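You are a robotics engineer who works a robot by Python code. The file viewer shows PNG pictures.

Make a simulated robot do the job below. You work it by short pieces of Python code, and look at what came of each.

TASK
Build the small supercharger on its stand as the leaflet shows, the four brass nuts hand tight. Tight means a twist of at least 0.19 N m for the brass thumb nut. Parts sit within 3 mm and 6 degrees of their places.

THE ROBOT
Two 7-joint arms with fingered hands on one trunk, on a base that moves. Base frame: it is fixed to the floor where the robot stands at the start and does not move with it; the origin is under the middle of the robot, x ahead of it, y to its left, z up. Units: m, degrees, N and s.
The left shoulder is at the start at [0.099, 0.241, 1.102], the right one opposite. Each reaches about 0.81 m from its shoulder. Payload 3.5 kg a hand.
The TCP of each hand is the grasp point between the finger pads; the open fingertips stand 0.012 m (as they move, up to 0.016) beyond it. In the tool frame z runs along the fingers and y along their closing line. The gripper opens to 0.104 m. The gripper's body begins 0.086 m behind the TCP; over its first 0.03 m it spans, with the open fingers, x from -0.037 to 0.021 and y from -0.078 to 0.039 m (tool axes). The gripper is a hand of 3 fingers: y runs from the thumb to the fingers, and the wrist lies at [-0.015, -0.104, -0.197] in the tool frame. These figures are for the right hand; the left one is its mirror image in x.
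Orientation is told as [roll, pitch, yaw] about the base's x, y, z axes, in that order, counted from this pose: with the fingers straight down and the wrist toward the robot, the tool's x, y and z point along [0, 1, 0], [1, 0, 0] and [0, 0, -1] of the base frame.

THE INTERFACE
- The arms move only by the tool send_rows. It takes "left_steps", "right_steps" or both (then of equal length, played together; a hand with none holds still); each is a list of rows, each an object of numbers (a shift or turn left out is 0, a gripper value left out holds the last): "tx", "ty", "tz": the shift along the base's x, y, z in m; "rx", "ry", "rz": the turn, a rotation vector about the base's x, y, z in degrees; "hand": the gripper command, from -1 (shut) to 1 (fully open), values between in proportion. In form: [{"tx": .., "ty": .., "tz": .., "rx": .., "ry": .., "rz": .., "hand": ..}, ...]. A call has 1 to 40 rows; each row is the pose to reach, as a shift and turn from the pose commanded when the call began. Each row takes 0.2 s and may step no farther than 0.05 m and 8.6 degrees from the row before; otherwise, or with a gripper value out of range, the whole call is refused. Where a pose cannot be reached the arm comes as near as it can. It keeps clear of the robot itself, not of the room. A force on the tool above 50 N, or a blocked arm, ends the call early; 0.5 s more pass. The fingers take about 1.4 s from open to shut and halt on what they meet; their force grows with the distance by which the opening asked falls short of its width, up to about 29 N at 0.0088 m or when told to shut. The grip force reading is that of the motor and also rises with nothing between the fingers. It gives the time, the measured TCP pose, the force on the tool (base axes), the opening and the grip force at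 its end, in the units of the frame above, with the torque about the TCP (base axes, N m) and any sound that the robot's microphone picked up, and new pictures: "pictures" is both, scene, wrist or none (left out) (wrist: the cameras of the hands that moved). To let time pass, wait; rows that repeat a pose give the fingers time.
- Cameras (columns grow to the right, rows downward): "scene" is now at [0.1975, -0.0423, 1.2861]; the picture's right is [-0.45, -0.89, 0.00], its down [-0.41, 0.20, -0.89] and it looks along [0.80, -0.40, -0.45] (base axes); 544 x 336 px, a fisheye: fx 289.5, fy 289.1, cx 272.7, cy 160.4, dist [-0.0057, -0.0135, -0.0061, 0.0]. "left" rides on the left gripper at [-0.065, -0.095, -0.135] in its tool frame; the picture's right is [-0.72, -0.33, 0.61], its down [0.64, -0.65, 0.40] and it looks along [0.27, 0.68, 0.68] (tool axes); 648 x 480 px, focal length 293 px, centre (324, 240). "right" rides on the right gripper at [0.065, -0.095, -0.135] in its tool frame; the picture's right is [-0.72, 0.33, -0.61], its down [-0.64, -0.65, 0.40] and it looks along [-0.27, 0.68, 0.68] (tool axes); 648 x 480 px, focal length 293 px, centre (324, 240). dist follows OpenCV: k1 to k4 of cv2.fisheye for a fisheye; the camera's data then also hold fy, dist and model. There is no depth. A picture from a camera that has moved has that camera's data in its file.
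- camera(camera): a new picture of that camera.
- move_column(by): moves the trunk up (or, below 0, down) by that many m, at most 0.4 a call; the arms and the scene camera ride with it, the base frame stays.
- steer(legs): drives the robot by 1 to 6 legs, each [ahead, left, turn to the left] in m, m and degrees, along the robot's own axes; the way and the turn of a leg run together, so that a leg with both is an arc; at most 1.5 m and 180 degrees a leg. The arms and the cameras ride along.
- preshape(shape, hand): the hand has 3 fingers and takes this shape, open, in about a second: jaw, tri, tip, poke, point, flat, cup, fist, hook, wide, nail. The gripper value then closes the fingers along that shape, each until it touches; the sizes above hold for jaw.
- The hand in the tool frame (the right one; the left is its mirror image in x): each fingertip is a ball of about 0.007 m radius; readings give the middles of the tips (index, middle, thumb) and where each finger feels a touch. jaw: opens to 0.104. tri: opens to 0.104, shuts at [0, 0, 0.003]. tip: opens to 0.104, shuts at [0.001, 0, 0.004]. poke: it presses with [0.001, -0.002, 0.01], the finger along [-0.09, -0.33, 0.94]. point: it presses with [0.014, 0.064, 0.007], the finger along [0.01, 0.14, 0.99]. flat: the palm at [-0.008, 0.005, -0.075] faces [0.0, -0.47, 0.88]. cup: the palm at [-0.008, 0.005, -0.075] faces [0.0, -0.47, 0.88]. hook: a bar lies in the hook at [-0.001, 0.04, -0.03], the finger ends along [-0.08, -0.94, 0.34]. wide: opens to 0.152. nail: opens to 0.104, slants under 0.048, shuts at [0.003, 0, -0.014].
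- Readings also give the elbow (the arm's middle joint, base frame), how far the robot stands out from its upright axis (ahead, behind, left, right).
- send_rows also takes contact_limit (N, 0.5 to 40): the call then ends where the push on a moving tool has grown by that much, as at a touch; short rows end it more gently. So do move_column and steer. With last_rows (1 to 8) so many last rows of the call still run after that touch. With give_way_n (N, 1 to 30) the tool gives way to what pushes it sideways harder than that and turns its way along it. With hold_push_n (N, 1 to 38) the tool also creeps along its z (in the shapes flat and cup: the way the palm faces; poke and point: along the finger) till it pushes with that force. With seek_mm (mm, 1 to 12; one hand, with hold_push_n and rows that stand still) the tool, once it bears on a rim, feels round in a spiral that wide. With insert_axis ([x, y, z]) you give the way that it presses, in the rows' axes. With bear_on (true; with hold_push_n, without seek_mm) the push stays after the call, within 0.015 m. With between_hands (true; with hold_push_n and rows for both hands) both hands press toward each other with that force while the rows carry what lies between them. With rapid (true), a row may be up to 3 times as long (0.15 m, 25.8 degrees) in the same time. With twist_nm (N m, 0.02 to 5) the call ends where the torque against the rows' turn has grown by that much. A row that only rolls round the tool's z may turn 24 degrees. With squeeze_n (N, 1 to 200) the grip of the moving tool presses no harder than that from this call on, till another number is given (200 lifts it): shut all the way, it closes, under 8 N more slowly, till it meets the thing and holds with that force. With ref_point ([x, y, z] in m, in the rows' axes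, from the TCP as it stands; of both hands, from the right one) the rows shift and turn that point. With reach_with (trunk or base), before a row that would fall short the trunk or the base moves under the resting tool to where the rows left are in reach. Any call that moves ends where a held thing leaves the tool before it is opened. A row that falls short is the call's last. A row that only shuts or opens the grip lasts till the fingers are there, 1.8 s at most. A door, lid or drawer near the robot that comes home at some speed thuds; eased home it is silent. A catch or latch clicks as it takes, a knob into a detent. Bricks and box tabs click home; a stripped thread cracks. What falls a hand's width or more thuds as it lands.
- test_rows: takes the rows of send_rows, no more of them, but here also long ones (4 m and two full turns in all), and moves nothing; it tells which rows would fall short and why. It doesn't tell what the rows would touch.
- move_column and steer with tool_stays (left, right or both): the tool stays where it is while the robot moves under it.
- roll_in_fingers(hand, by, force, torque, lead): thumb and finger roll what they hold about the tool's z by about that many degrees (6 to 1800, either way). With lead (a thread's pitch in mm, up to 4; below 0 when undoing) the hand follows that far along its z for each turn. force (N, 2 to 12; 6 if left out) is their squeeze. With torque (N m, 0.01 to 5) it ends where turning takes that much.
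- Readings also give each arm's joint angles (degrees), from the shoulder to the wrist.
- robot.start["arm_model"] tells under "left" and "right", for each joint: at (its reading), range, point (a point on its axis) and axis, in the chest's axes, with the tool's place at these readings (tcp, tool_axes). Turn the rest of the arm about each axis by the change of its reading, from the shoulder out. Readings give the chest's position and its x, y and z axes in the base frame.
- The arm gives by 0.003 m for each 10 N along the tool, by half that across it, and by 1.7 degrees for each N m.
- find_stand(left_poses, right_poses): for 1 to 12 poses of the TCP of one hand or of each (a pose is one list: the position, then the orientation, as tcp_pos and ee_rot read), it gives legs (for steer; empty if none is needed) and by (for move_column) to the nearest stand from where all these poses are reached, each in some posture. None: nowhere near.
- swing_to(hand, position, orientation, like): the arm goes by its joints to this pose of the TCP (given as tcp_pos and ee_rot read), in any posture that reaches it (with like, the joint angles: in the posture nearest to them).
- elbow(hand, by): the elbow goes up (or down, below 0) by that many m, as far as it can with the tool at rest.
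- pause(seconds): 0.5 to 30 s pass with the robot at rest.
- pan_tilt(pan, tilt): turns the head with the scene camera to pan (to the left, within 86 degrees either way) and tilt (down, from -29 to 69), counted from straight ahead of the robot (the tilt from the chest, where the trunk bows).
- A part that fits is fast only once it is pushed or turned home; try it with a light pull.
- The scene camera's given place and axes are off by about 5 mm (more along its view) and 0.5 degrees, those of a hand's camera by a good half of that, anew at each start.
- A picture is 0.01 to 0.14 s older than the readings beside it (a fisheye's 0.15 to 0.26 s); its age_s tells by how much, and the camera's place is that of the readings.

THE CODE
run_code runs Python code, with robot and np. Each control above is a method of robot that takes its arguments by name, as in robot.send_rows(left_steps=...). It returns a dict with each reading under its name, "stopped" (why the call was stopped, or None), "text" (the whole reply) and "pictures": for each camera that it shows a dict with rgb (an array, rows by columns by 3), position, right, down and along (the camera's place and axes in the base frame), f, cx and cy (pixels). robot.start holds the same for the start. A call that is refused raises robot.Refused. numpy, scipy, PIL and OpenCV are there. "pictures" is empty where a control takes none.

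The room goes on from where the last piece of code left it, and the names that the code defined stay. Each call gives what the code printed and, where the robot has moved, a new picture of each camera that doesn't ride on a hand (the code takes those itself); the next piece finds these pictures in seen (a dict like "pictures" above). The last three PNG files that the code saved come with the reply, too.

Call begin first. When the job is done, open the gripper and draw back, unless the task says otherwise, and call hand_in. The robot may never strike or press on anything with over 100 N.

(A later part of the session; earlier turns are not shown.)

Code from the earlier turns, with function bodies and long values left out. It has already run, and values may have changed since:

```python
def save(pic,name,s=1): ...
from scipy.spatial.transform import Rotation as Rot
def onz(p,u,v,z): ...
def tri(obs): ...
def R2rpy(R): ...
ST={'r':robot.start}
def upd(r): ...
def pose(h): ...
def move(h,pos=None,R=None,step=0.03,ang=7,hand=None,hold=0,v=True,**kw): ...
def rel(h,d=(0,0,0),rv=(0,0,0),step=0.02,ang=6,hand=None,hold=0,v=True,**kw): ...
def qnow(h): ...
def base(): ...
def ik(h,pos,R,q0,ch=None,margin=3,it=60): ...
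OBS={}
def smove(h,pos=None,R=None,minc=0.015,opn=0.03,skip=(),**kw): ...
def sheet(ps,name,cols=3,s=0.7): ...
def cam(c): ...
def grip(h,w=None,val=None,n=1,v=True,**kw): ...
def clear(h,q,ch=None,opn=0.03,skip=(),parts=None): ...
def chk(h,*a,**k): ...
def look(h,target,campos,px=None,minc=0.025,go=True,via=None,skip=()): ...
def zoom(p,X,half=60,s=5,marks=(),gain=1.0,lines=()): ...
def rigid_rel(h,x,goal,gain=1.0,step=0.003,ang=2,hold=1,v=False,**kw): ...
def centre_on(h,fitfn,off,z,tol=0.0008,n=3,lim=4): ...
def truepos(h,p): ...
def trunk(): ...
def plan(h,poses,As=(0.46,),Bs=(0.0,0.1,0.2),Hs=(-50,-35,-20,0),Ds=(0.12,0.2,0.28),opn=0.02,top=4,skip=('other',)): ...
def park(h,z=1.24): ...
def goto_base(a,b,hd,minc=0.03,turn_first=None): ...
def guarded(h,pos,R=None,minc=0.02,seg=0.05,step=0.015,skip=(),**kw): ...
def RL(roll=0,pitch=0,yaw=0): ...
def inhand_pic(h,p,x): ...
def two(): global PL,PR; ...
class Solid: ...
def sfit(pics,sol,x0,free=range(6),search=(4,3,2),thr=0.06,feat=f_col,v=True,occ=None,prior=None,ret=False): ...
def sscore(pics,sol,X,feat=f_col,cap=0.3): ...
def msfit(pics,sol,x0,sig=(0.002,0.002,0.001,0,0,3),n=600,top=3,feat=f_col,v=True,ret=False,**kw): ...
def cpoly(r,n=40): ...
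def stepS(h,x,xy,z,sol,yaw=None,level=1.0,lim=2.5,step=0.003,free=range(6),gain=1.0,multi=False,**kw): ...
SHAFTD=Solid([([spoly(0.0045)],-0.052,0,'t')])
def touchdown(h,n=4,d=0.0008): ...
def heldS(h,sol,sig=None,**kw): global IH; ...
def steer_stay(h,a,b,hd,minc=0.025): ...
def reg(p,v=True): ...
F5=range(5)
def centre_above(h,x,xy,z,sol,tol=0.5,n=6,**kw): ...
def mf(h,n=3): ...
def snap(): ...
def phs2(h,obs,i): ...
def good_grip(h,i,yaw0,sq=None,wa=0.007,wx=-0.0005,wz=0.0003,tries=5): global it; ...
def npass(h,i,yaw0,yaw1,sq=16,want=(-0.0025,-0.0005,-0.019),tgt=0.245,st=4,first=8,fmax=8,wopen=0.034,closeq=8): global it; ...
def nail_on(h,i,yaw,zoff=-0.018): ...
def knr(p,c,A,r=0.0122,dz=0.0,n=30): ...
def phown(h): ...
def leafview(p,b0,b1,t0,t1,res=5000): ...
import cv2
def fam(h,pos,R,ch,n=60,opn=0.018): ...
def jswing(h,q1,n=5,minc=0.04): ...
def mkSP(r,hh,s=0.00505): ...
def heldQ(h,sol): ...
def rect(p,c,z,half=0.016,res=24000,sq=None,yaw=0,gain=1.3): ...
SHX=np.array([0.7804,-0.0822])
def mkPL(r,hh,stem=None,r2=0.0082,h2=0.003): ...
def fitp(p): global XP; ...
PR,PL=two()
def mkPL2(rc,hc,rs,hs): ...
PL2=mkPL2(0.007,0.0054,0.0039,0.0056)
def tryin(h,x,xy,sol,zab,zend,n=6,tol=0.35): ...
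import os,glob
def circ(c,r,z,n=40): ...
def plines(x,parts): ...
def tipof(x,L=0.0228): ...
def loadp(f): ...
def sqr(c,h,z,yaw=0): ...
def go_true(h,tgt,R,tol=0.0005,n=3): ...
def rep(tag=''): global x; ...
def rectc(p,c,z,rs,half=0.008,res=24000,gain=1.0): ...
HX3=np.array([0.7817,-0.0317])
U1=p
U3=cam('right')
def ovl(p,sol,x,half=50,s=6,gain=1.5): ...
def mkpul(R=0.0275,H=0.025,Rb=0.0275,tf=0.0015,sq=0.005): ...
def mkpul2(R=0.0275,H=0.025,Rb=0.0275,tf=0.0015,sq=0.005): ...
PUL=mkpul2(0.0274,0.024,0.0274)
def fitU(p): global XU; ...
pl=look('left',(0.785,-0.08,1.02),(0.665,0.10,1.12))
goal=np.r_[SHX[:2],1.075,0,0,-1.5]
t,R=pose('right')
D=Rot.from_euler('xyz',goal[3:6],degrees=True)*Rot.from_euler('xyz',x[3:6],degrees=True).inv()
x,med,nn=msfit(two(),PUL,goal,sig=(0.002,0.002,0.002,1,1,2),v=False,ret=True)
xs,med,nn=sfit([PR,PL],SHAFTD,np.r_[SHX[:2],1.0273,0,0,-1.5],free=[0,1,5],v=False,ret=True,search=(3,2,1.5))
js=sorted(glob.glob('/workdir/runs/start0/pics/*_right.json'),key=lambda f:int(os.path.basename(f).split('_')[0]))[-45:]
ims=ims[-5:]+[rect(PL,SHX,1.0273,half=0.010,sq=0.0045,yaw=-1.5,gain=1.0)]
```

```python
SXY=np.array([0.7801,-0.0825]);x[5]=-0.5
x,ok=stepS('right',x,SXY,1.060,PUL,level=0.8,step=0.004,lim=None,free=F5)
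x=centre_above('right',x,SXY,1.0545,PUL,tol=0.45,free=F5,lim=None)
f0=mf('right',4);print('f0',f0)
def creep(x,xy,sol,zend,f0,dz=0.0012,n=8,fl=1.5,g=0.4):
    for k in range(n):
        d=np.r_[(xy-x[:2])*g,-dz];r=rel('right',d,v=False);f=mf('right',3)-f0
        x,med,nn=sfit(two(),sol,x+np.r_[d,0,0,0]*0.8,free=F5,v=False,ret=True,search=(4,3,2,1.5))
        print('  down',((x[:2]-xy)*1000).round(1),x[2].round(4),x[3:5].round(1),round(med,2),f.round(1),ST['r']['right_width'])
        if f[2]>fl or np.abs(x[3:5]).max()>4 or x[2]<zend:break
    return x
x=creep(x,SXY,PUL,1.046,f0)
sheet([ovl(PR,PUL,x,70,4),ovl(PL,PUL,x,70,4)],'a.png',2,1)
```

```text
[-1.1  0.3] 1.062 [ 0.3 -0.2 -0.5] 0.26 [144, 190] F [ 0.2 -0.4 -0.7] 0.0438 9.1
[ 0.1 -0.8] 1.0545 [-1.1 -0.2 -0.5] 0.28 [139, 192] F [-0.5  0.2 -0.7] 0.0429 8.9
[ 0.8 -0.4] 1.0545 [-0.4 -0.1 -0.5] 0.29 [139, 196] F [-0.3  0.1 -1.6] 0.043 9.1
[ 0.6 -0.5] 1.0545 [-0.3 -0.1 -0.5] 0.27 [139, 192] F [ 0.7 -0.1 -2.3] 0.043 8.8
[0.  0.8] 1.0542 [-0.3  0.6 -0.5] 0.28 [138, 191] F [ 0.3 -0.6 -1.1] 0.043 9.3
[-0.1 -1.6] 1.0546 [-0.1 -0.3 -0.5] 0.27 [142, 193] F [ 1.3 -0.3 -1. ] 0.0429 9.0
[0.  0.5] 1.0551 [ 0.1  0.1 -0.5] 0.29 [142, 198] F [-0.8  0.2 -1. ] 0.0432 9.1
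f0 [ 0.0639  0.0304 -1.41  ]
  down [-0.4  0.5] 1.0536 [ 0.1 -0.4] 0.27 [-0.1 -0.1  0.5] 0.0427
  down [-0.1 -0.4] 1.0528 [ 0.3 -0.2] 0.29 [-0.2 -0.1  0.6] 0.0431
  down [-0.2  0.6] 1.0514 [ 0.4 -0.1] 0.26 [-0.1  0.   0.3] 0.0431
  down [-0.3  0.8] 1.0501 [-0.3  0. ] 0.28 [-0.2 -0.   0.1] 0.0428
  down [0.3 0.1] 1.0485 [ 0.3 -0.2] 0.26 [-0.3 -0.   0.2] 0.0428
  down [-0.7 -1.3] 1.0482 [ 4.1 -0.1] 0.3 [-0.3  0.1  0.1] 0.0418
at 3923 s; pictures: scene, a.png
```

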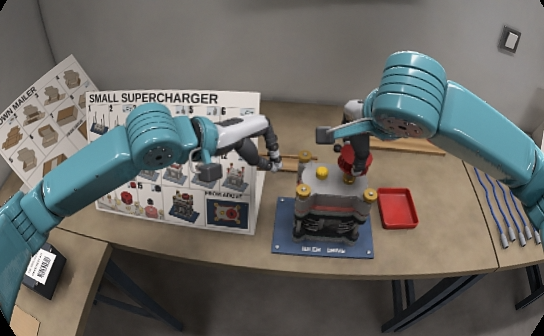

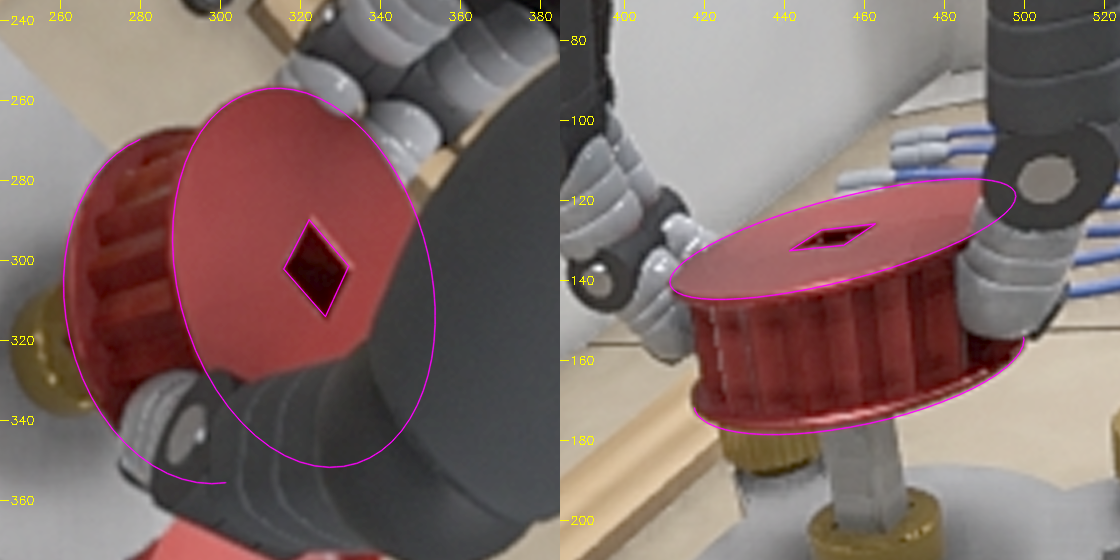

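```python
r=rel('right',(0.0005,0.0012,0),v=False)
x=creep(x,SXY,PUL,1.040,f0,dz=0.0015,n=7,fl=2.0,g=0.5)
sheet([ovl(PR,PUL,x,70,4),ovl(PL,PUL,x,70,4)],'a.png',2,1)
```

```text
down [ 0.4 -0.5] 1.046 [4.  0.7] 0.31 [ 0.  -0.5  0.3] 0.036
at 3928 s; pictures: scene, a.png
```

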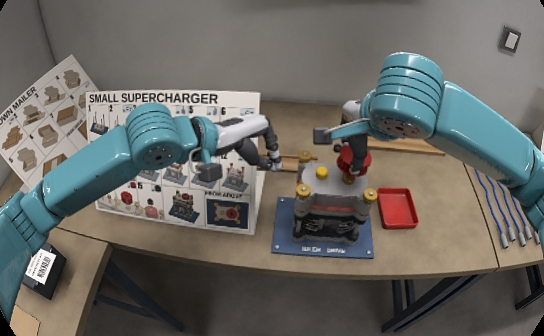

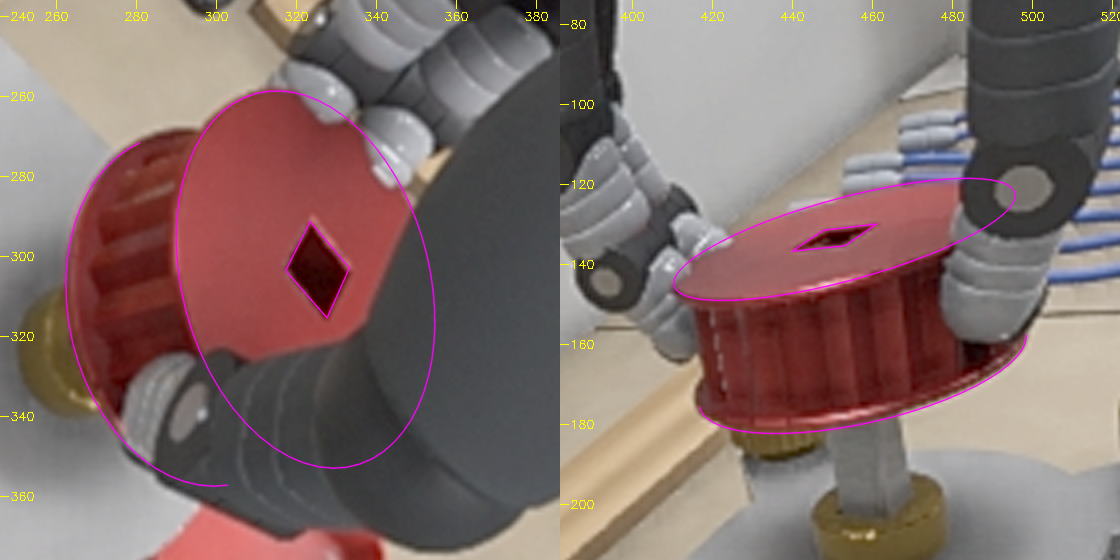

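```python
for z in (1.044,1.041,1.037,1.032,1.027,1.022):
    x,ok=stepS('right',x,SXY,z,PUL,level=0.6,step=0.002,lim=4,free=F5,gain=0.6)
    if not ok or np.abs(x[3:5]).max()>5.5:break
print(truepos('right',PR),ST['r'].get('right_touch'))
sheet([ovl(PR,PUL,x,70,4),ovl(PL,PUL,x,70,4)],'a.png',2,1)
```

```text
[-0.7 -0.3] 1.0436 [ 1.9  1.  -0.5] 0.31 [138, 182] F [-0.2 -0.3 -1.4] 0.0359 9.0
[-0.3 -0.9] 1.0409 [ 2.3 -0.2 -0.5] 0.3 [136, 182] F [-0.8  1.  -0.3] 0.0356 9.1
[ 0.6 -0.1] 1.0367 [-0.  -0.1 -0.5] 0.31 [138, 187] F [-0.9 -0.3 -0.8] 0.0354 9.2
[ 0.5 -0. ] 1.0333 [-1.4  0.4 -0.5] 0.31 [137, 190] F [ 0.3  1.4 -0.9] 0.0354 9.0
[-0.   0.1] 1.0271 [-3.7  2.4 -0.5] 0.39 [141, 178] F [-0.7  0.1 -0.5] 0.0357 9.2
[0.5 0.2] 1.0226 [-1.2 -0.1 -0.5] 0.3 [129, 191] F [-0.6 -1.   1.7] 0.0357 8.7
[ 0.7832 -0.076   1.017 ] [[0.0045, 0.0223, 0.0023], [-0.0103, 0.0227, 0.0056], [-0.0008, -0.026, 0.0021]]
at 3941 s; pictures: scene, a.png
```

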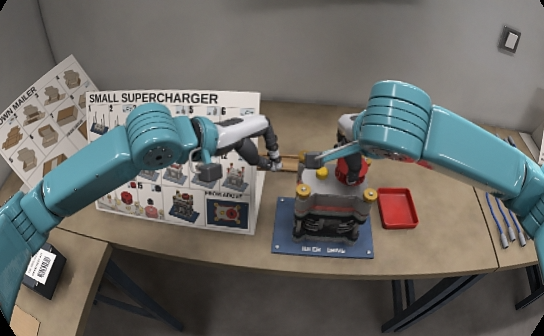

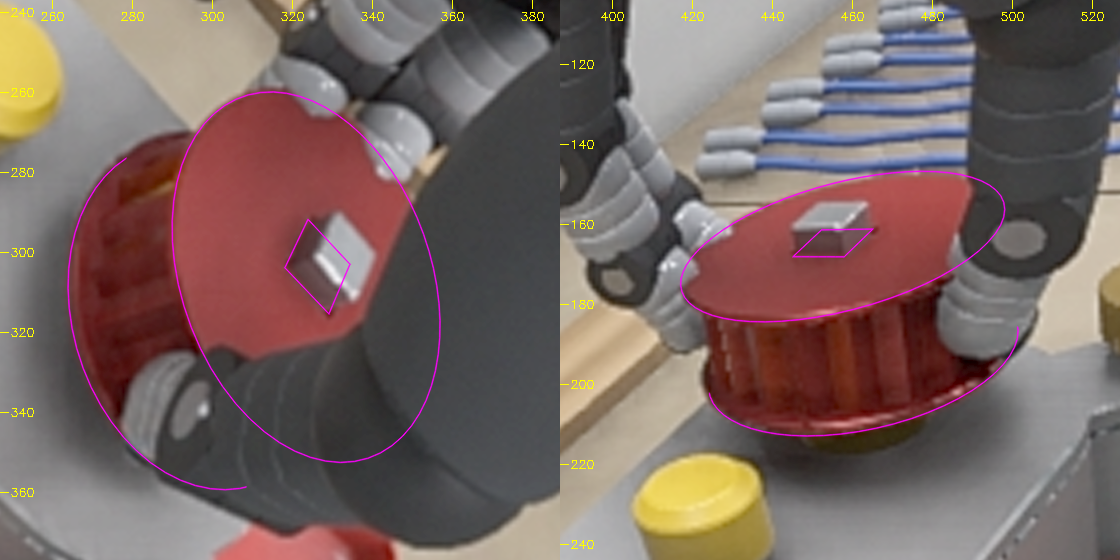

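```python
def tipsW(h='right'):
    t,R=pose(h);t=truepos(h,PR if h=='right' else PL);return t+np.array(ST['r'][h+'_fingertips'])@R.T
print(R2rpy(pose('right')[1]),tipsW(),mf('right')-f0,clear('right',qnow('right'),opn=0.02)[:3])
x=creep(x,SXY,PUL,1.0162,f0,dz=0.0015,n=6,fl=5.0,g=0.3)
print(tipsW())
sheet([ovl(PR,PUL,x,70,4),ovl(PL,PUL,x,70,4)],'a.png',2,1)
```

```text
[-6.  -4.3  4.7] [[ 0.8059 -0.0692  1.0137]
 [ 0.8089 -0.0853  1.0162]
 [ 0.7562 -0.0779  1.0114]] [-1.0214 -0.1506  2.27  ] [(0.01, 'shaft', 'thumb'), (0.03, 'studs', 'thumb'), (0.065, 'other', 'cam')]
  down [0.2 0. ] 1.0199 [-0.6 -1. ] 0.3 [-0.7 -0.5  2.3] 0.0357
  down [0.1 0.1] 1.0181 [-0.6 -1. ] 0.3 [-0.4  0.1  2.1] 0.0357
  down [0.4 0.2] 1.0167 [-1.7 -0.5] 0.3 [-0.8  0.2  1.6] 0.0352
  down [0.3 0.3] 1.0166 [-1.8 -0.3] 0.31 [-0.4 -0.3  3.7] 0.0352
  down [-0.2  0.6] 1.0168 [-2.  -0.5] 0.29 [-0.1 -0.2  5.7] 0.0355
[[ 0.8048 -0.0688  1.0068]
 [ 0.8079 -0.085   1.0092]
 [ 0.7551 -0.0776  1.0044]]
at 3953 s; pictures: scene, a.png
```

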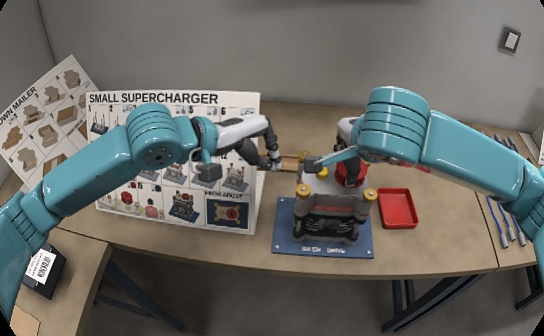

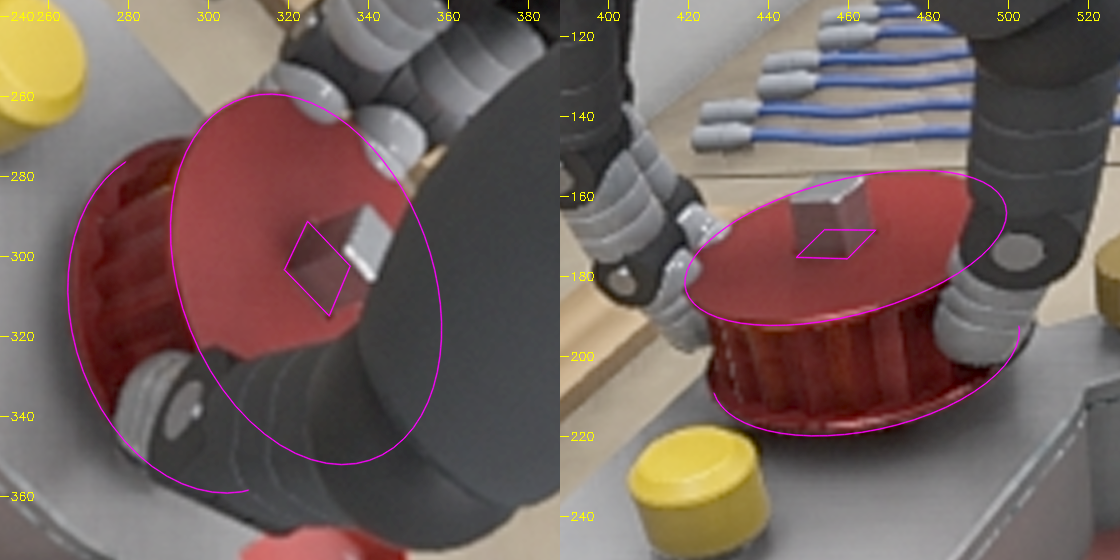

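```python
rel('right',(0,0,0.0012),v=False)
grip('right',0.05,n=2,v=False);grip('right',0.072,n=2)
print(mf('right'))
rel('right',(0,0,0.01),step=0.004,v=False,contact_limit=5);rel('right',(0,0,0.06),step=0.015,v=False)
move('right',(0.80,-0.09,1.09),RL(0,0,5),v=False)
x,med,nn=sfit(two(),PUL,x,free=F5,v=False,ret=True,search=(4,3,2,1.5));print(x.round(4),med,nn);XPUL=x.copy()
xp,med,nn=sfit([PR,PL],PL2,[0.7822,-0.032,1.0,0,0,0],free=F5,v=False,ret=True,search=(3,2,1.5));print('plug',xp.round(4),med,nn)
sheet([ovl(PR,PUL,x,70,4),zoom(PL,(0.78,-0.07,1.0),70,4),rect(PR,SXY,1.0273,half=0.010,sq=0.0045,yaw=-1,gain=1.0)],'a.png',3,1)
```

```text
w 0.0724 gf 0.0 tips [[0.0055, 0.0434, 0.0043], [-0.0109, 0.0434, 0.0045], [0.0003, -0.0443, 0.0028]] {}
[ 0.0845 -0.2041  0.    ]
[ 0.7797 -0.0823  1.0168 -1.1105 -1.6008 -0.5   ] 0.32729831021592404 [182, 196]
plug [ 0.7823 -0.0322  1.0003 -1.0053  1.0168  0.    ] 0.34522160441015487 [92, 138]
at 3963 s; pictures: scene, a.png
```

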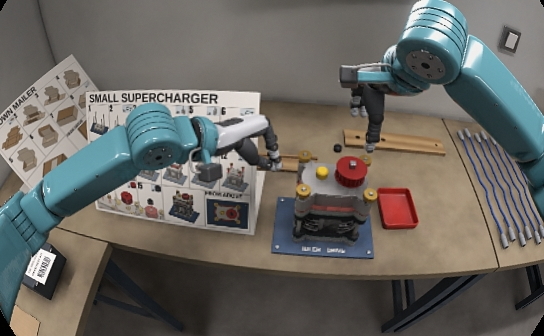

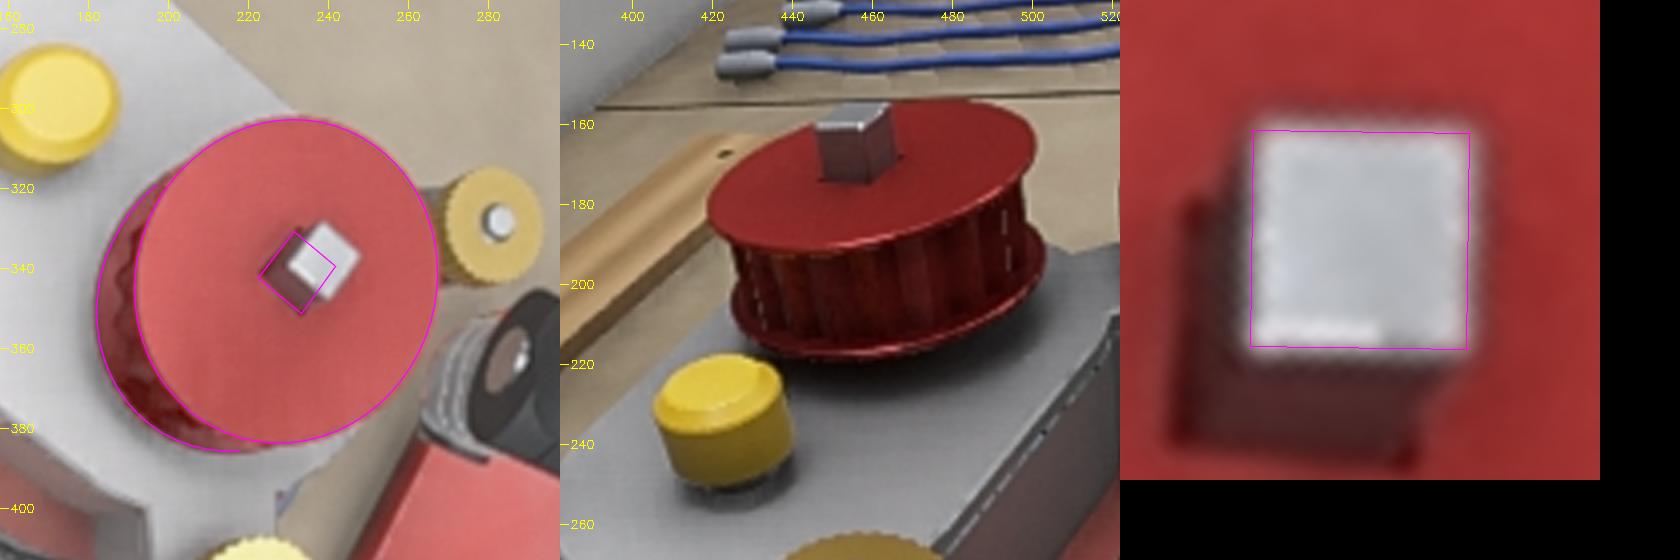

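```python
def mkcap(R=0.014,H=0.0145,h1=0.004,r=0.009):
    return Solid([([cpoly(r)],-0.0006,0,'t'),([cpoly(R)],-H,-h1)])
res=[]
for R_ in (0.0135,0.014,0.0145,0.015):
  for h1 in (0.003,0.004,0.005):
    for r_ in (0.0085,0.009,0.0095):
        s_=mkcap(R_,0.0145,h1,r_);o=[sfit([p],s_,[1.0379,-0.1017,0.8345,0,0,0],free=[0,1],v=False,ret=True,search=(4,3,2,1.5)) for p in (U1,U3)]
        res.append((sum(sscore([p],s_,x_)[0] for p,(x_,m,n) in zip((U1,U3),o)),R_,h1,r_,o[0][0],o[1][0]))
res.sort(key=lambda r:-r[0])
for r_ in res[:5]:print(np.round(r_[0],3),r_[1:4],r_[4][:2],r_[5][:2])
b=res[0];CAP=mkcap(b[1],0.0145,b[2],b[3]);XK=b[4].copy()
sheet([ovl(U1,CAP,b[4],45,6),ovl(U3,CAP,b[5],45,6)],'a.png',2,1)
th=np.linspace(0,2*np.pi,24,endpoint=False)
pts=[[SXY[0]+r_*np.cos(t),SXY[1]+r_*np.sin(t),z] for r_ in (0.01,0.02,0.0275) for t in th for z in (0.995,1.005,1.017)]+[[HX3[0]+0.011*np.cos(t),HX3[1]+0.011*np.sin(t),1.002] for t in th]
from scipy.spatial import cKDTree
OBS['pulley']=cKDTree(np.array(pts))
for yaw in (0,20,40,60):
    q,e=ik('right',(1.038,-0.102,0.833),RL(0,0,yaw),qnow('right'));print(yaw,round(e,4),q.round(),clear('right',q,opn=0.02)[:2])
for yaw in (0,25):
    o=plan('right',[((1.038,-0.102,0.833),RL(0,0,yaw)),((1.038,-0.102,0.90),RL(0,0,yaw))],As=(0.28,0.34,0.40),Bs=(-0.16,-0.08,0.01),Hs=(0,20),Ds=(0.06,0.12),opn=0.025,top=6)
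```

```text
0.333 (0.0135, 0.005, 0.009) [ 1.0383 -0.1042] [ 1.0387 -0.1021]
0.33 (0.0135, 0.004, 0.009) [ 1.0382 -0.1042] [ 1.0386 -0.102 ]
0.323 (0.0135, 0.003, 0.009) [ 1.0382 -0.1042] [ 1.0385 -0.1021]
0.323 (0.0135, 0.003, 0.0095) [ 1.0365 -0.1032] [ 1.0383 -0.1024]
0.316 (0.0135, 0.005, 0.0085) [ 1.038  -0.1039] [ 1.0388 -0.1021]
0 0.0472 [ 77.   1. -99.  21.  65. -32.  40.] [(-0.004, 'studs', 'fore'), (0.007, 'pulley', 'fore')]
20 0.0489 [ 77.   4. -97.  23.  86. -26.   4.] [(0.017, 'studs', 'fore'), (0.03, 'pulley', 'fore')]
40 0.0678 [ 74.  -2. -68.   7.  93. -35. -48.] [(0.002, 'studs', 'cam'), (0.031, 'pulley', 'fore')]
60 0.0814 [ 74.   1. -63.  10.  97. -43. -70.] [(0.0, 'studs', 'cam'), (0.039, 'pulley', 'cam')]
(70.0, (0.4, -0.16, 20, 0.06), (0.06, 'studs', 'fore'), 26) [[72, 27, -74, 85, 30, -81, 77], [78, 28, -71, 90, 35, -89, 75]]
(70.0, (0.4, -0.16, 20, 0.12), (0.064, 'studs', 'fore'), 36) [[86, 21, -111, 72, 46, -59, 94], [93, 25, -109, 80, 51, -65, 92]]
(70.0, (0.4, -0.08, 20, 0.06), (0.064, 'studs', 'fore'), 36) [[96, 41, -111, 96, 44, -65, 94], [104, 43, -108, 101, 52, -70, 89]]
(70.0, (0.4, -0.08, 20, 0.12), (0.063, 'studs', 'fore'), 36) [[86, 35, -111, 84, 41, -57, 94], [94, 39, -110, 91, 47, -63, 90]]
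(70.0, (0.4, 0.01, 20, 0.06), (0.061, 'studs', 'fore'), 35) [[97, 56, -112, 103, 42, -59, 88], [105, 59, -109, 108, 50, -65, 82]]
(70.0, (0.4, 0.01, 20, 0.12), (0.061, 'studs', 'fore'), 35) [[86, 50, -112, 92, 38, -52, 91], [94, 54, -110, 99, 45, -59, 85]]
(70.0, (0.28, -0.16, 20, 0.06), (0.068, 'studs', 'fore'), 37) [[80, 17, -70, 39, 55, -49, 21], [85, 20, -69, 47, 56, -57, 23]]
(70.0, (0.28, -0.08, 20, 0.06), (0.067, 'studs', 'fore'), 52) [[76, 31, -69, 54, 57, -50, 20], [82, 34, -68, 60, 59, -58, 21]]
(70.0, (0.28, -0.08, 20, 0.12), (0.06, 'studs', 'fore'), 24) [[82, 18, -115, 26, 109, -28, 3], [95, 25, -122, 44, 103, -31, 17]]
(70.0, (0.28, 0.01, 20, 0.06), (0.068, 'studs', 'fore'), 39) [[94, 44, -108, 60, 86, -33, 18], [102, 47, -108, 66, 86, -40, 19]]
(70.0, (0.28, 0.01, 20, 0.12), (0.06, 'studs', 'fore'), 25) [[84, 33, -115, 39, 110, -25, -1], [96, 38, -122, 52, 105, -29, 9]]
(70.0, (0.34, -0.16, 20, 0.06), (0.075, 'table', 'palm'), 50) [[75, 28, -73, 68, 45, -57, 40], [81, 30, -71, 74, 49, -65, 39]]
at 3963 s; pictures: a.png
```

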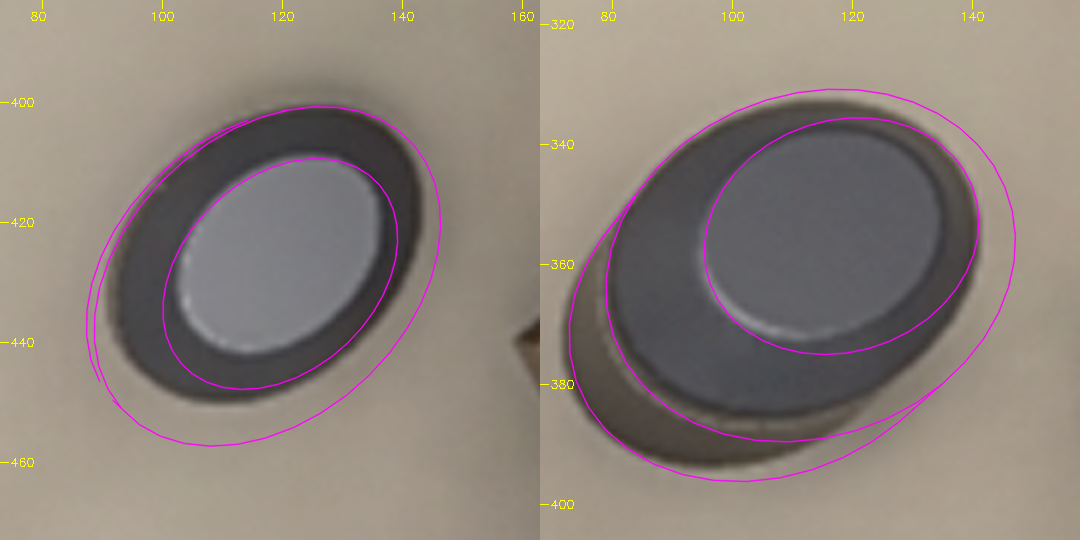

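```python
smove('left',(0.74,0.12,1.10),RL(-25,0,-10),opn=0.005,v=False);smove('left',(0.70,0.3,1.2),RL(0,0,-5),opn=0.005,v=False);park('left')
park('right',z=1.2)
goto_base(0.39,-0.16,22)
r=upd(robot.move_column(by=0.06-trunk()));print(trunk(),pose('right')[0],pose('left')[0],qnow('right'))
guarded('right',(0.98,-0.2,1.03),RL(0,0,20))
guarded('right',(1.05,-0.12,0.90),RL(0,0,15));K1_=cam('right')
guarded('right',(1.045,-0.13,0.865),RL(0,-15,15));K2_=cam('right')
sheet([zoom(K1_,XK[:3],45,6,gain=1.5),zoom(K2_,XK[:3],45,6,gain=1.5)],'a.png',2,1)
```

```text
base [ 0.3939 -0.1601 22.2   ] (0.185, 'monitor', 'fing', 'right')
0.06 [ 0.8689 -0.3792  1.1385] [0.5851 0.3274 1.177 ] [ 65.4 106.3 -21.8 128.5 106.2 -75.9  22.7]
r [ 0.9806 -0.2014  1.027 ] [-0.1  0.  20. ] F [0.4 0.4 0.8] M [0.   0.02 0.  ] w 0.0723 gf 0.0 q [  70   48  -39  117   52 -101   47] 
   clear [(0.131, 'monitor', 'wrist'), (0.142, 'studs', 'thumb')]
r [ 1.0481 -0.1199  0.8993] [-0.  -0.3 15.3] F [0.6 0.8 0.9] M [ 0.04 -0.03  0.01] w 0.0723 gf 0.1 q [ 64  32 -50  93  31 -84  49] 
   clear [(0.098, 'studs', 'cam'), (0.106, 'pulley', 'cam')]
r [ 1.0453 -0.1294  0.8642] [  0.1 -14.7  14.8] F [ 0.  -0.4 -0.6] M [-0.02  0.   -0.01] w 0.0723 gf 0.1 q [ 53  37 -52 102  12 -72  59] 
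   clear [(0.06, 'studs', 'fore'), (0.078, 'pulley', 'cam')]
at 3992 s; pictures: scene, a.png
```

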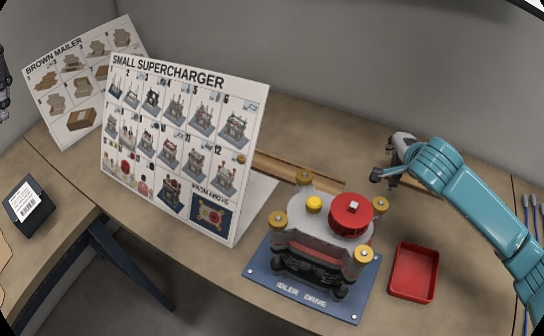

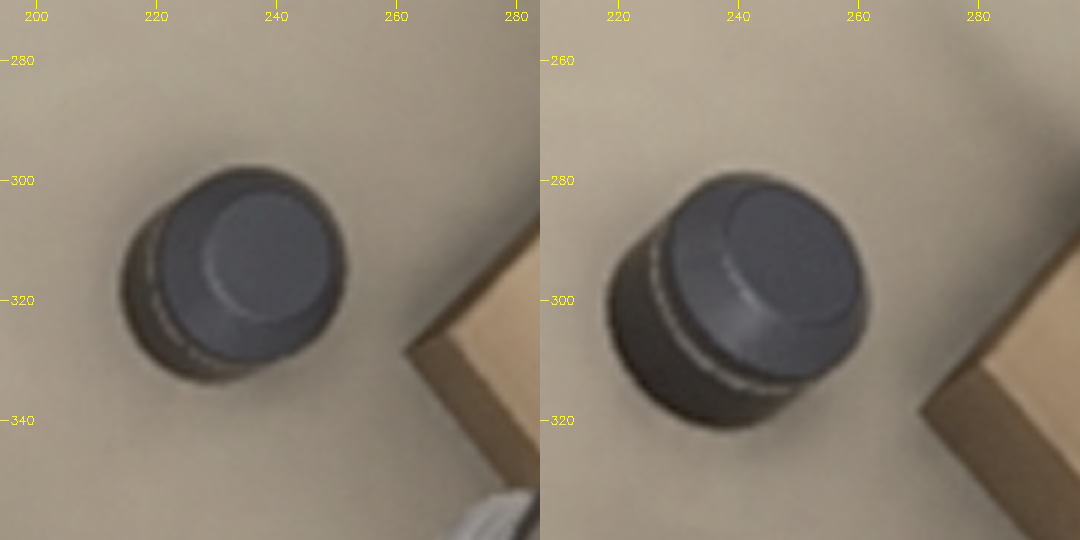

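```python
print(tri([(K1_,238.3,312.5),(K2_,248.8,292.3)]), 'corner',onz(K1_,268.5,325,0.8336),onz(K2_,280.5,310.5,0.8336))
KS=[K1_,K2_,U1,U3]
res=[]
for R_ in (0.0115,0.012,0.0125):
 for H_ in (0.014,0.015,0.016,0.017):
  for h1 in (0.0035,0.0045,0.0055):
        s_=mkcap(R_,H_,h1,0.0078);o=[sfit([p],s_,[1.0375,-0.1025,0.82+H_,0,0,0],free=[0,1],v=False,ret=True,search=(5,3,2,1.5)) for p in KS]
        res.append((sum(sscore([p],s_,x_)[0] for p,(x_,m,n) in zip(KS,o)),R_,H_,h1,[a[0] for a in o],np.mean([a[1] for a in o])))
res.sort(key=lambda r:-r[0])
for r_ in res[:6]:print(np.round(r_[0],3),r_[1:4],[a[:2] for a in r_[4]],round(r_[5],2))
b=res[0];CAP=mkcap(b[1],b[2],b[3],0.0078);XK=b[4][0].copy();CH=b[2]
sheet([ovl(p,CAP,a,40,7) for p,a in zip(KS,b[4])],'a.png',2,1)
```

```text
(array([ 1.0401, -0.1022,  0.832 ]), [0.5, 0.5]) corner [ 1.0518 -0.1251  0.8336] [ 1.0485 -0.1246  0.8336]
1.079 (0.012, 0.016, 0.0035) [array([ 1.0385, -0.1026]), array([ 1.0364, -0.1018]), array([ 1.0386, -0.1024]), array([ 1.0366, -0.1013])] 0.28
1.075 (0.012, 0.015, 0.0035) [array([ 1.0387, -0.1026]), array([ 1.0371, -0.1018]), array([ 1.0387, -0.1025]), array([ 1.037 , -0.1012])] 0.24
1.072 (0.012, 0.015, 0.0045) [array([ 1.0391, -0.1027]), array([ 1.0377, -0.1019]), array([ 1.0388, -0.1026]), array([ 1.0371, -0.1012])] 0.24
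1.07 (0.012, 0.017, 0.0045) [array([ 1.0385, -0.1025]), array([ 1.0362, -0.1018]), array([ 1.0386, -0.1023]), array([ 1.0365, -0.1013])] 0.34
1.068 (0.012, 0.016, 0.0045) [array([ 1.0387, -0.1026]), array([ 1.0366, -0.1018]), array([ 1.0387, -0.1024]), array([ 1.0368, -0.1012])] 0.23
1.064 (0.012, 0.016, 0.0055) [array([ 1.0392, -0.1027]), array([ 1.0365, -0.1018]), array([ 1.0387, -0.1025]), array([ 1.0369, -0.1012])] 0.29
at 3992 s; pictures: a.png
```

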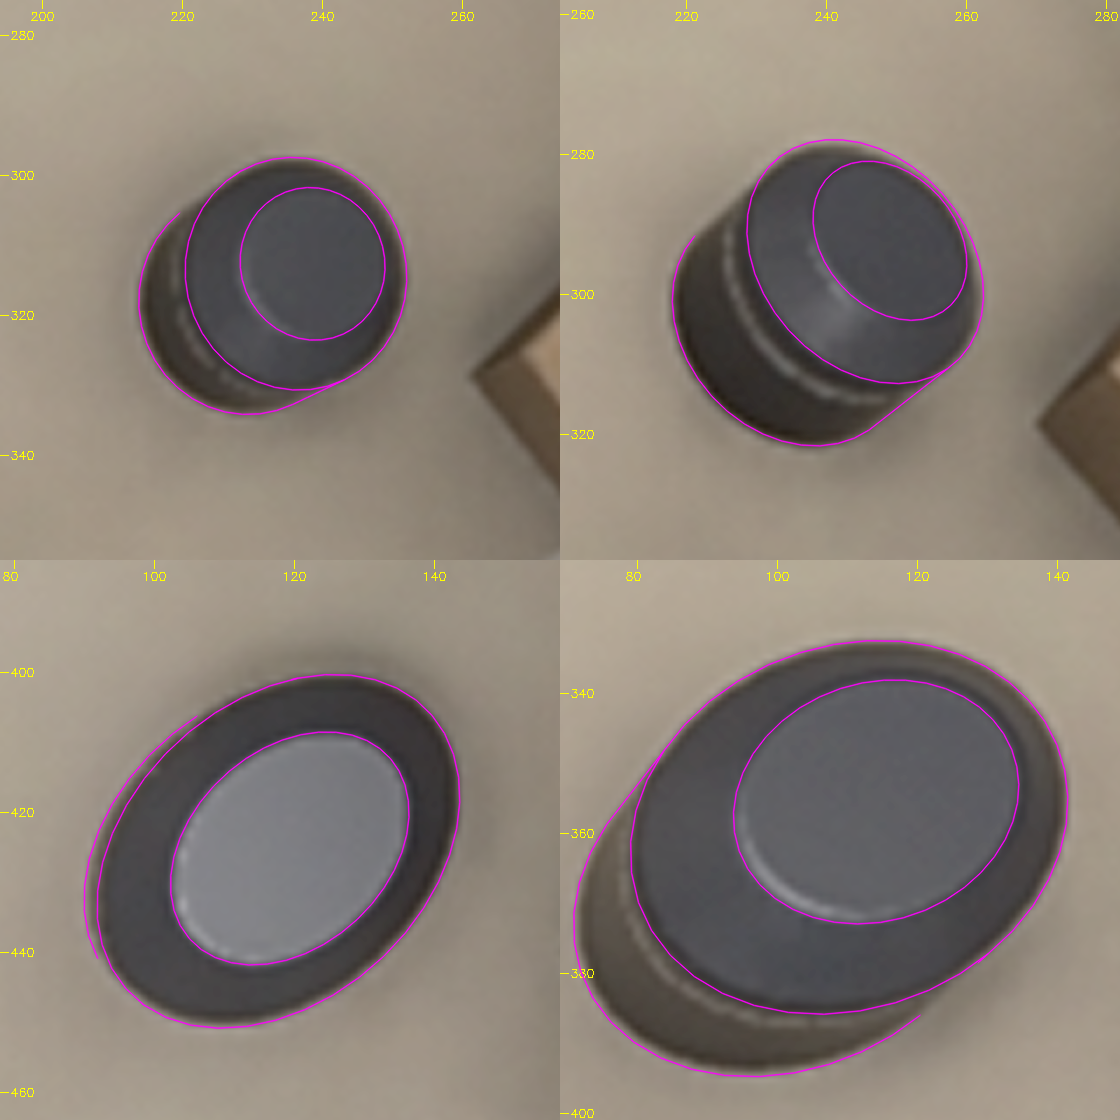

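```python
CAP=mkcap(0.012,0.016,0.0035,0.0078)
grip('right',0.037,n=2,v=False)
guarded('right',(1.039,-0.102,0.868),RL(0,0,20))
def fitK(p):
    global XK
    XK=sfit([p],CAP,np.r_[XK[:2],0.836,0,0,0],free=[0,1],v=True,search=(5,4,3,2,1.5));return XK
p=centre_on('right',fitK,(-0.001,-0.0015,0),0.850)
p=centre_on('right',fitK,(-0.001,-0.0015,0),0.8355)
touchdown('right',n=6,d=0.0008)
p=cam('right');fitK(p);t,R=pose('right');print('in tool',R.T@(XK[:3]-t))
sheet([ovl(p,CAP,XK,50,6),p],'a.png',2,1)
```

```text
r [ 1.0385 -0.1024  0.8676] [-0.1  0.1 20.1] F [ 0.8 -0.5 -0.3] M [-0.01  0.02  0.01] w 0.0361 gf 0.1 q [ 63  31 -53  90  31 -78  46] 
   clear [(0.088, 'studs', 'cam'), (0.095, 'pulley', 'cam')]
sfit [ 1.0364 -0.1026  0.836   0.      0.      0.    ] [97] 0.4
  d [ -1.    1.2 -17.6]
sfit [ 1.0377 -0.1018  0.836   0.      0.      0.    ] [99] 0.37
  d [ 0.9  3.5 -0.9]
sfit [ 1.0384 -0.102   0.836   0.      0.      0.    ] [94] 0.39
  d [ 1.1 -2.1 -0.8]
sfit [ 1.0364 -0.1032  0.836   0.      0.      0.    ] [99] 0.41
  d [ -1.2  -2.  -13.4]
sfit [ 1.0386 -0.1028  0.836   0.      0.      0.    ] [113] 0.42
  d [ 3.1  2.  -1.1]
sfit [ 1.0367 -0.1043  0.836   0.      0.      0.    ] [102] 0.45
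  d [-3.2 -2.6 -1.2]
[ 1.0379 -0.1025  0.8344] [ 0.3  0.2 -0.1] None
[ 1.0387 -0.1036  0.8339] [-0.2 -0.3 -0. ] None
[ 1.0393 -0.1034  0.8322] [-0.2  0.7  0.1] [None, None, [0.0042, -0.0303, 0.0114]]
sfit [ 1.0372 -0.1024  0.836   0.      0.      0.    ] [109] 0.42
in tool [ 0.0017 -0.0015 -0.0038]
at 4005 s; pictures: scene, a.png
```

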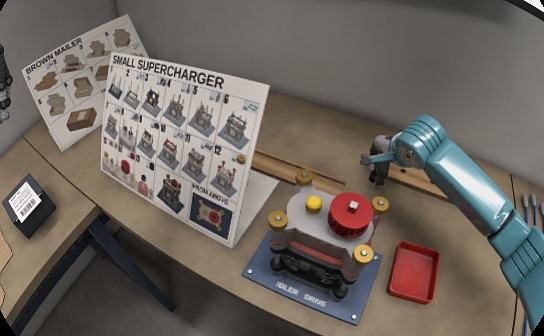

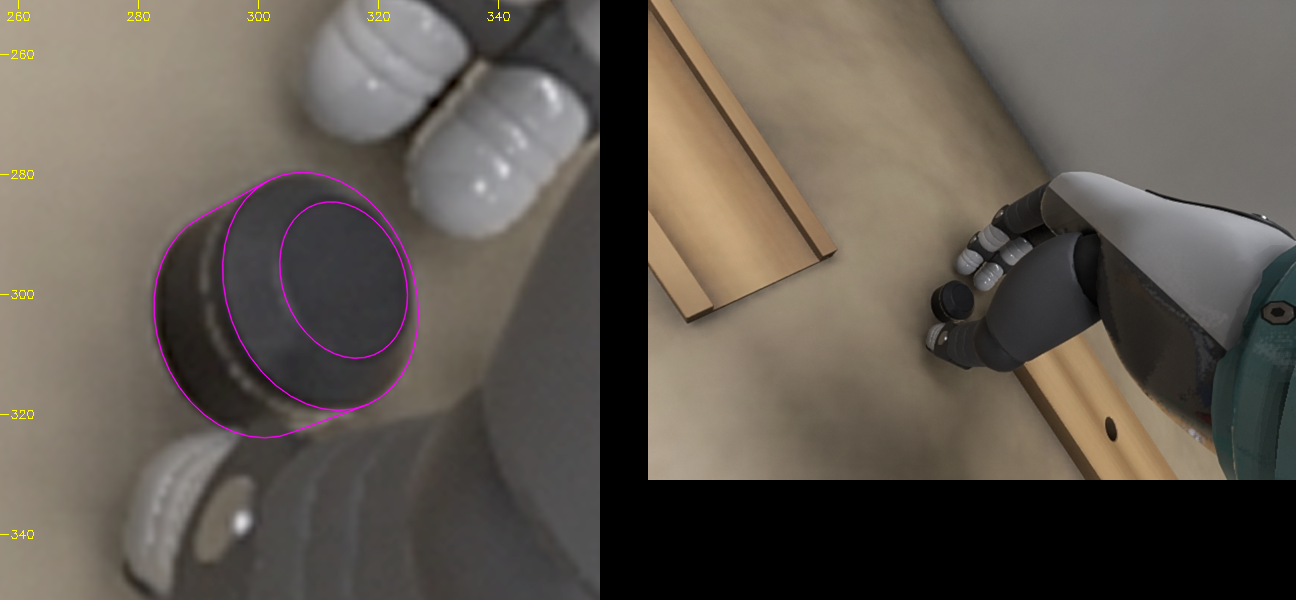

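```python
R=pose('right')[1];rel('right',R@np.array([0.0022,0,0])+[0,0,0.0002],hold=1,v=False)
p=cam('right');fitK(p);t,R=pose('right');print('in tool',R.T@(XK[:3]-t),t)
grip('right',0.030,n=2,v=False)
grip('right',val=-1,n=4,squeeze_n=4);print(mf('right'))
p=cam('right');x=sfit([p],CAP,XK,free=F5,search=(4,3,2,1.5));ims=[ovl(p,CAP,x,50,6)];IH=inhand_pic('right',p,x)
rel('right',(0,0,0.008),step=0.003,v=False);p,x=heldS('right',CAP,free=F5);ims.append(ovl(p,CAP,x,50,6))
rel('right',(0,0,0.02),step=0.006,hold=2,v=False);p,x=heldS('right',CAP,free=F5);ims.append(ovl(p,CAP,x,50,6))
sheet(ims,'a.png',3,1)
```

```text
sfit [ 1.0366 -0.1026  0.836   0.      0.      0.    ] [106] 0.38
in tool [ 0.0002 -0.0016 -0.0034] [ 1.0382 -0.1022  0.8326]
w 0.0178 gf 2.7 tips [[0.0061, 0.0159, 0.0039], [-0.0113, 0.0148, 0.0033], [0.0004, -0.0175, 0.0033]] {'right_touch': [[0.0033, 0.0105, 0.0034], [-0.0079, 0.01, 0.0042], [-0.0001, -0.0121, 0.0018]]}
[ 0.0639  0.0304 -0.02  ]
sfit [ 1.033  -0.1009  0.8422 -2.5602  1.3388  0.    ] [86] 0.31
held [ 0.0017 -0.0057 -0.0093] [-2.4  1.1  0. ] 0.36 [82] 0.0179 3.1 [[0.0042, 0.0102, 0.0025], [-0.0068, 0.0091, 0.0044], [0.0002, -0.012, 0.0018]]
held [ 0.0014 -0.0055 -0.0085] [-2.  1. -0.] 0.29 [83] 0.0179 2.8 [[0.0041, 0.0105, 0.0033], [-0.0069, 0.0097, 0.0047], [0.0, -0.012, 0.0014]]
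at 4014 s; pictures: scene, a.png
```

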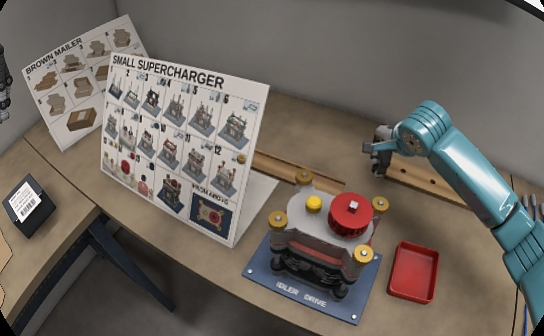

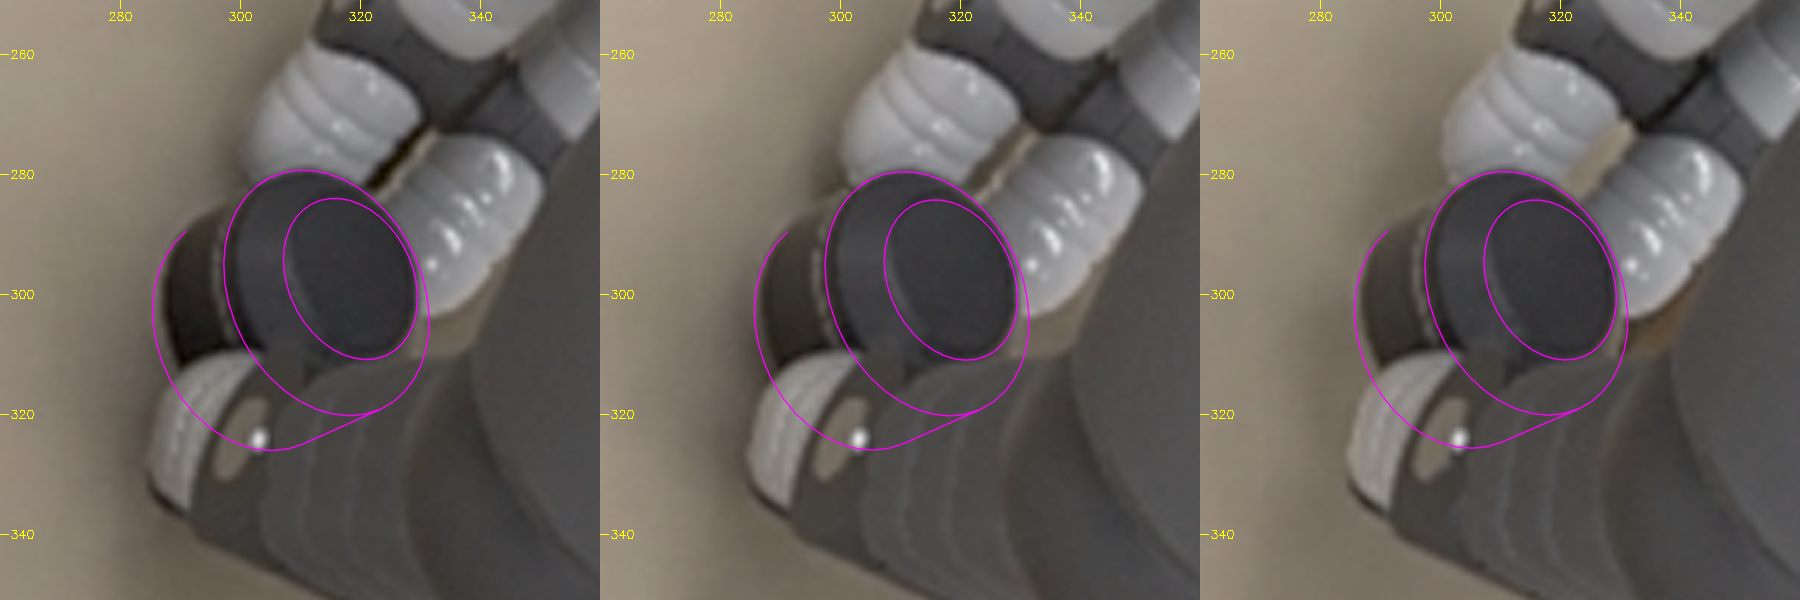

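```python
IH=(np.array([-0.0015,-0.0015,-0.0038]),pose('right')[1].T@np.eye(3))
guarded('right',(1.02,-0.14,0.95),RL(0,0,15),step=0.012)
guarded('right',(0.93,-0.16,1.02),RL(0,0,10),step=0.015)
r=upd(robot.move_column(by=0.12-trunk()));print(trunk(),pose('right')[0])
guarded('right',(0.88,-0.15,1.08),RL(0,0,10),step=0.015)
p,x=heldS('right',CAP,free=[0,1,3,4]);ims=[ovl(p,CAP,x,50,6)]
steer_stay('right',0.30,-0.10,base()[2])
steer_stay('right',0.28,0.01,0)
p,x=heldS('right',CAP,free=[0,1,3,4]);ims.append(ovl(p,CAP,x,50,6))
smove('left',(0.70,0.3,1.2),RL(0,0,-5),opn=0.005,v=False);smove('left',(0.72,0.16,1.12),RL(-25,5,5),opn=0.005,v=False)
sheet(ims,'a.png',2,1)
for pos,rpy in [((0.80,-0.10,1.15),(35,0,0)),((0.80,-0.08,1.17),(45,10,10)),((0.80,-0.10,1.19),(20,0,0))]:
    print(pos,rpy,RL(*rpy)[:,2].round(2),chk('right',pos,RL(*rpy),0.01))
```

```text
r [ 1.0207 -0.1415  0.9506] [ 0.  -0.5 15.3] F [-0.8 -0.   0.9] M [ 0.01 -0.01 -0.02] w 0.0179 gf 3.5 q [ 66  37 -47 104  36 -93  51] 
   clear [(0.094, 'studs', 'cam'), (0.099, 'pulley', 'cam')]
r [ 0.9303 -0.1572  1.0174] [0.2 0.  9.9] F [-0.8  0.5  0.1] M [-0.04  0.01 -0.02] w 0.0179 gf 3.1 q [  79   43  -55  124   50 -109   73] 
   clear [(0.089, 'studs', 'thumb'), (0.11, 'pulley', 'thumb')]
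0.12 [ 0.9314 -0.1583  1.0814]
r [ 0.88   -0.151   1.0796] [0.  0.1 9.8] F [ 0.   0.2 -0.9] M [-0.03 -0.01  0.  ] w 0.0179 gf 3.5 q [  75   38  -54  128   49 -116   78] 
   clear [(0.081, 'studs', 'thumb'), (0.091, 'pulley', 'thumb')]
held [-0.0009 -0.0009 -0.0038] [  0.5   3.2 -10.3] 0.38 [95] 0.0179 3.5 [[0.0032, 0.0105, 0.0024], [-0.0072, 0.0099, 0.0041], [-0.0003, -0.0121, 0.0026]]
((0.081, 'studs', 'thumb', 'right'), np.float64(0.0001), array([ 79.,  53., -57., 115.,  53., -97.,  63.]))
None [ 0.2929 -0.0956 22.2   ] [ 74.3  50.5 -51.  115.2  50.8 -99.5  60.6]
((0.08, 'studs', 'thumb', 'right'), np.float64(0.0), array([ 81.,  31., -56.,  93.,  51., -87.,  40.]))
None [ 0.3008 -0.0985  0.    ] [ 83.1  16.7 -60.6  89.   45.5 -91.5  48.9]
None [0.2805 0.0098 0.1   ] [ 80.1  30.4 -54.9  90.7  50.7 -87.2  37.4]
held [-0.001  -0.0004 -0.0038] [ -1.3   0.7 -10.1] 0.41 [90] 0.0179 2.7 [[0.0034, 0.0109, 0.0028], [-0.007, 0.0099, 0.0039], [0.0002, -0.0111, 0.0025]]
(0.8, -0.1, 1.15) (35, 0, 0) [ 0.    0.57 -0.82] ((0.082, 'studs', 'thumb'), 0.0, array([ 69.,  38., -36., 114.,  63., -84.,  68.]))
(0.8, -0.08, 1.17) (45, 10, 10) [-0.29  0.66 -0.7 ] ((0.084, 'studs', 'thumb'), 0.0, array([ 71.,  32., -33.,  96.,  83., -83.,  50.]))
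(0.8, -0.1, 1.19) (20, 0, 0) [ 0.    0.34 -0.94] ((0.089, 'studs', 'thumb'), 0.0, array([  83.,   31.,  -42.,  108.,   61., -100.,   65.]))
at 4039 s; pictures: scene, a.png
```

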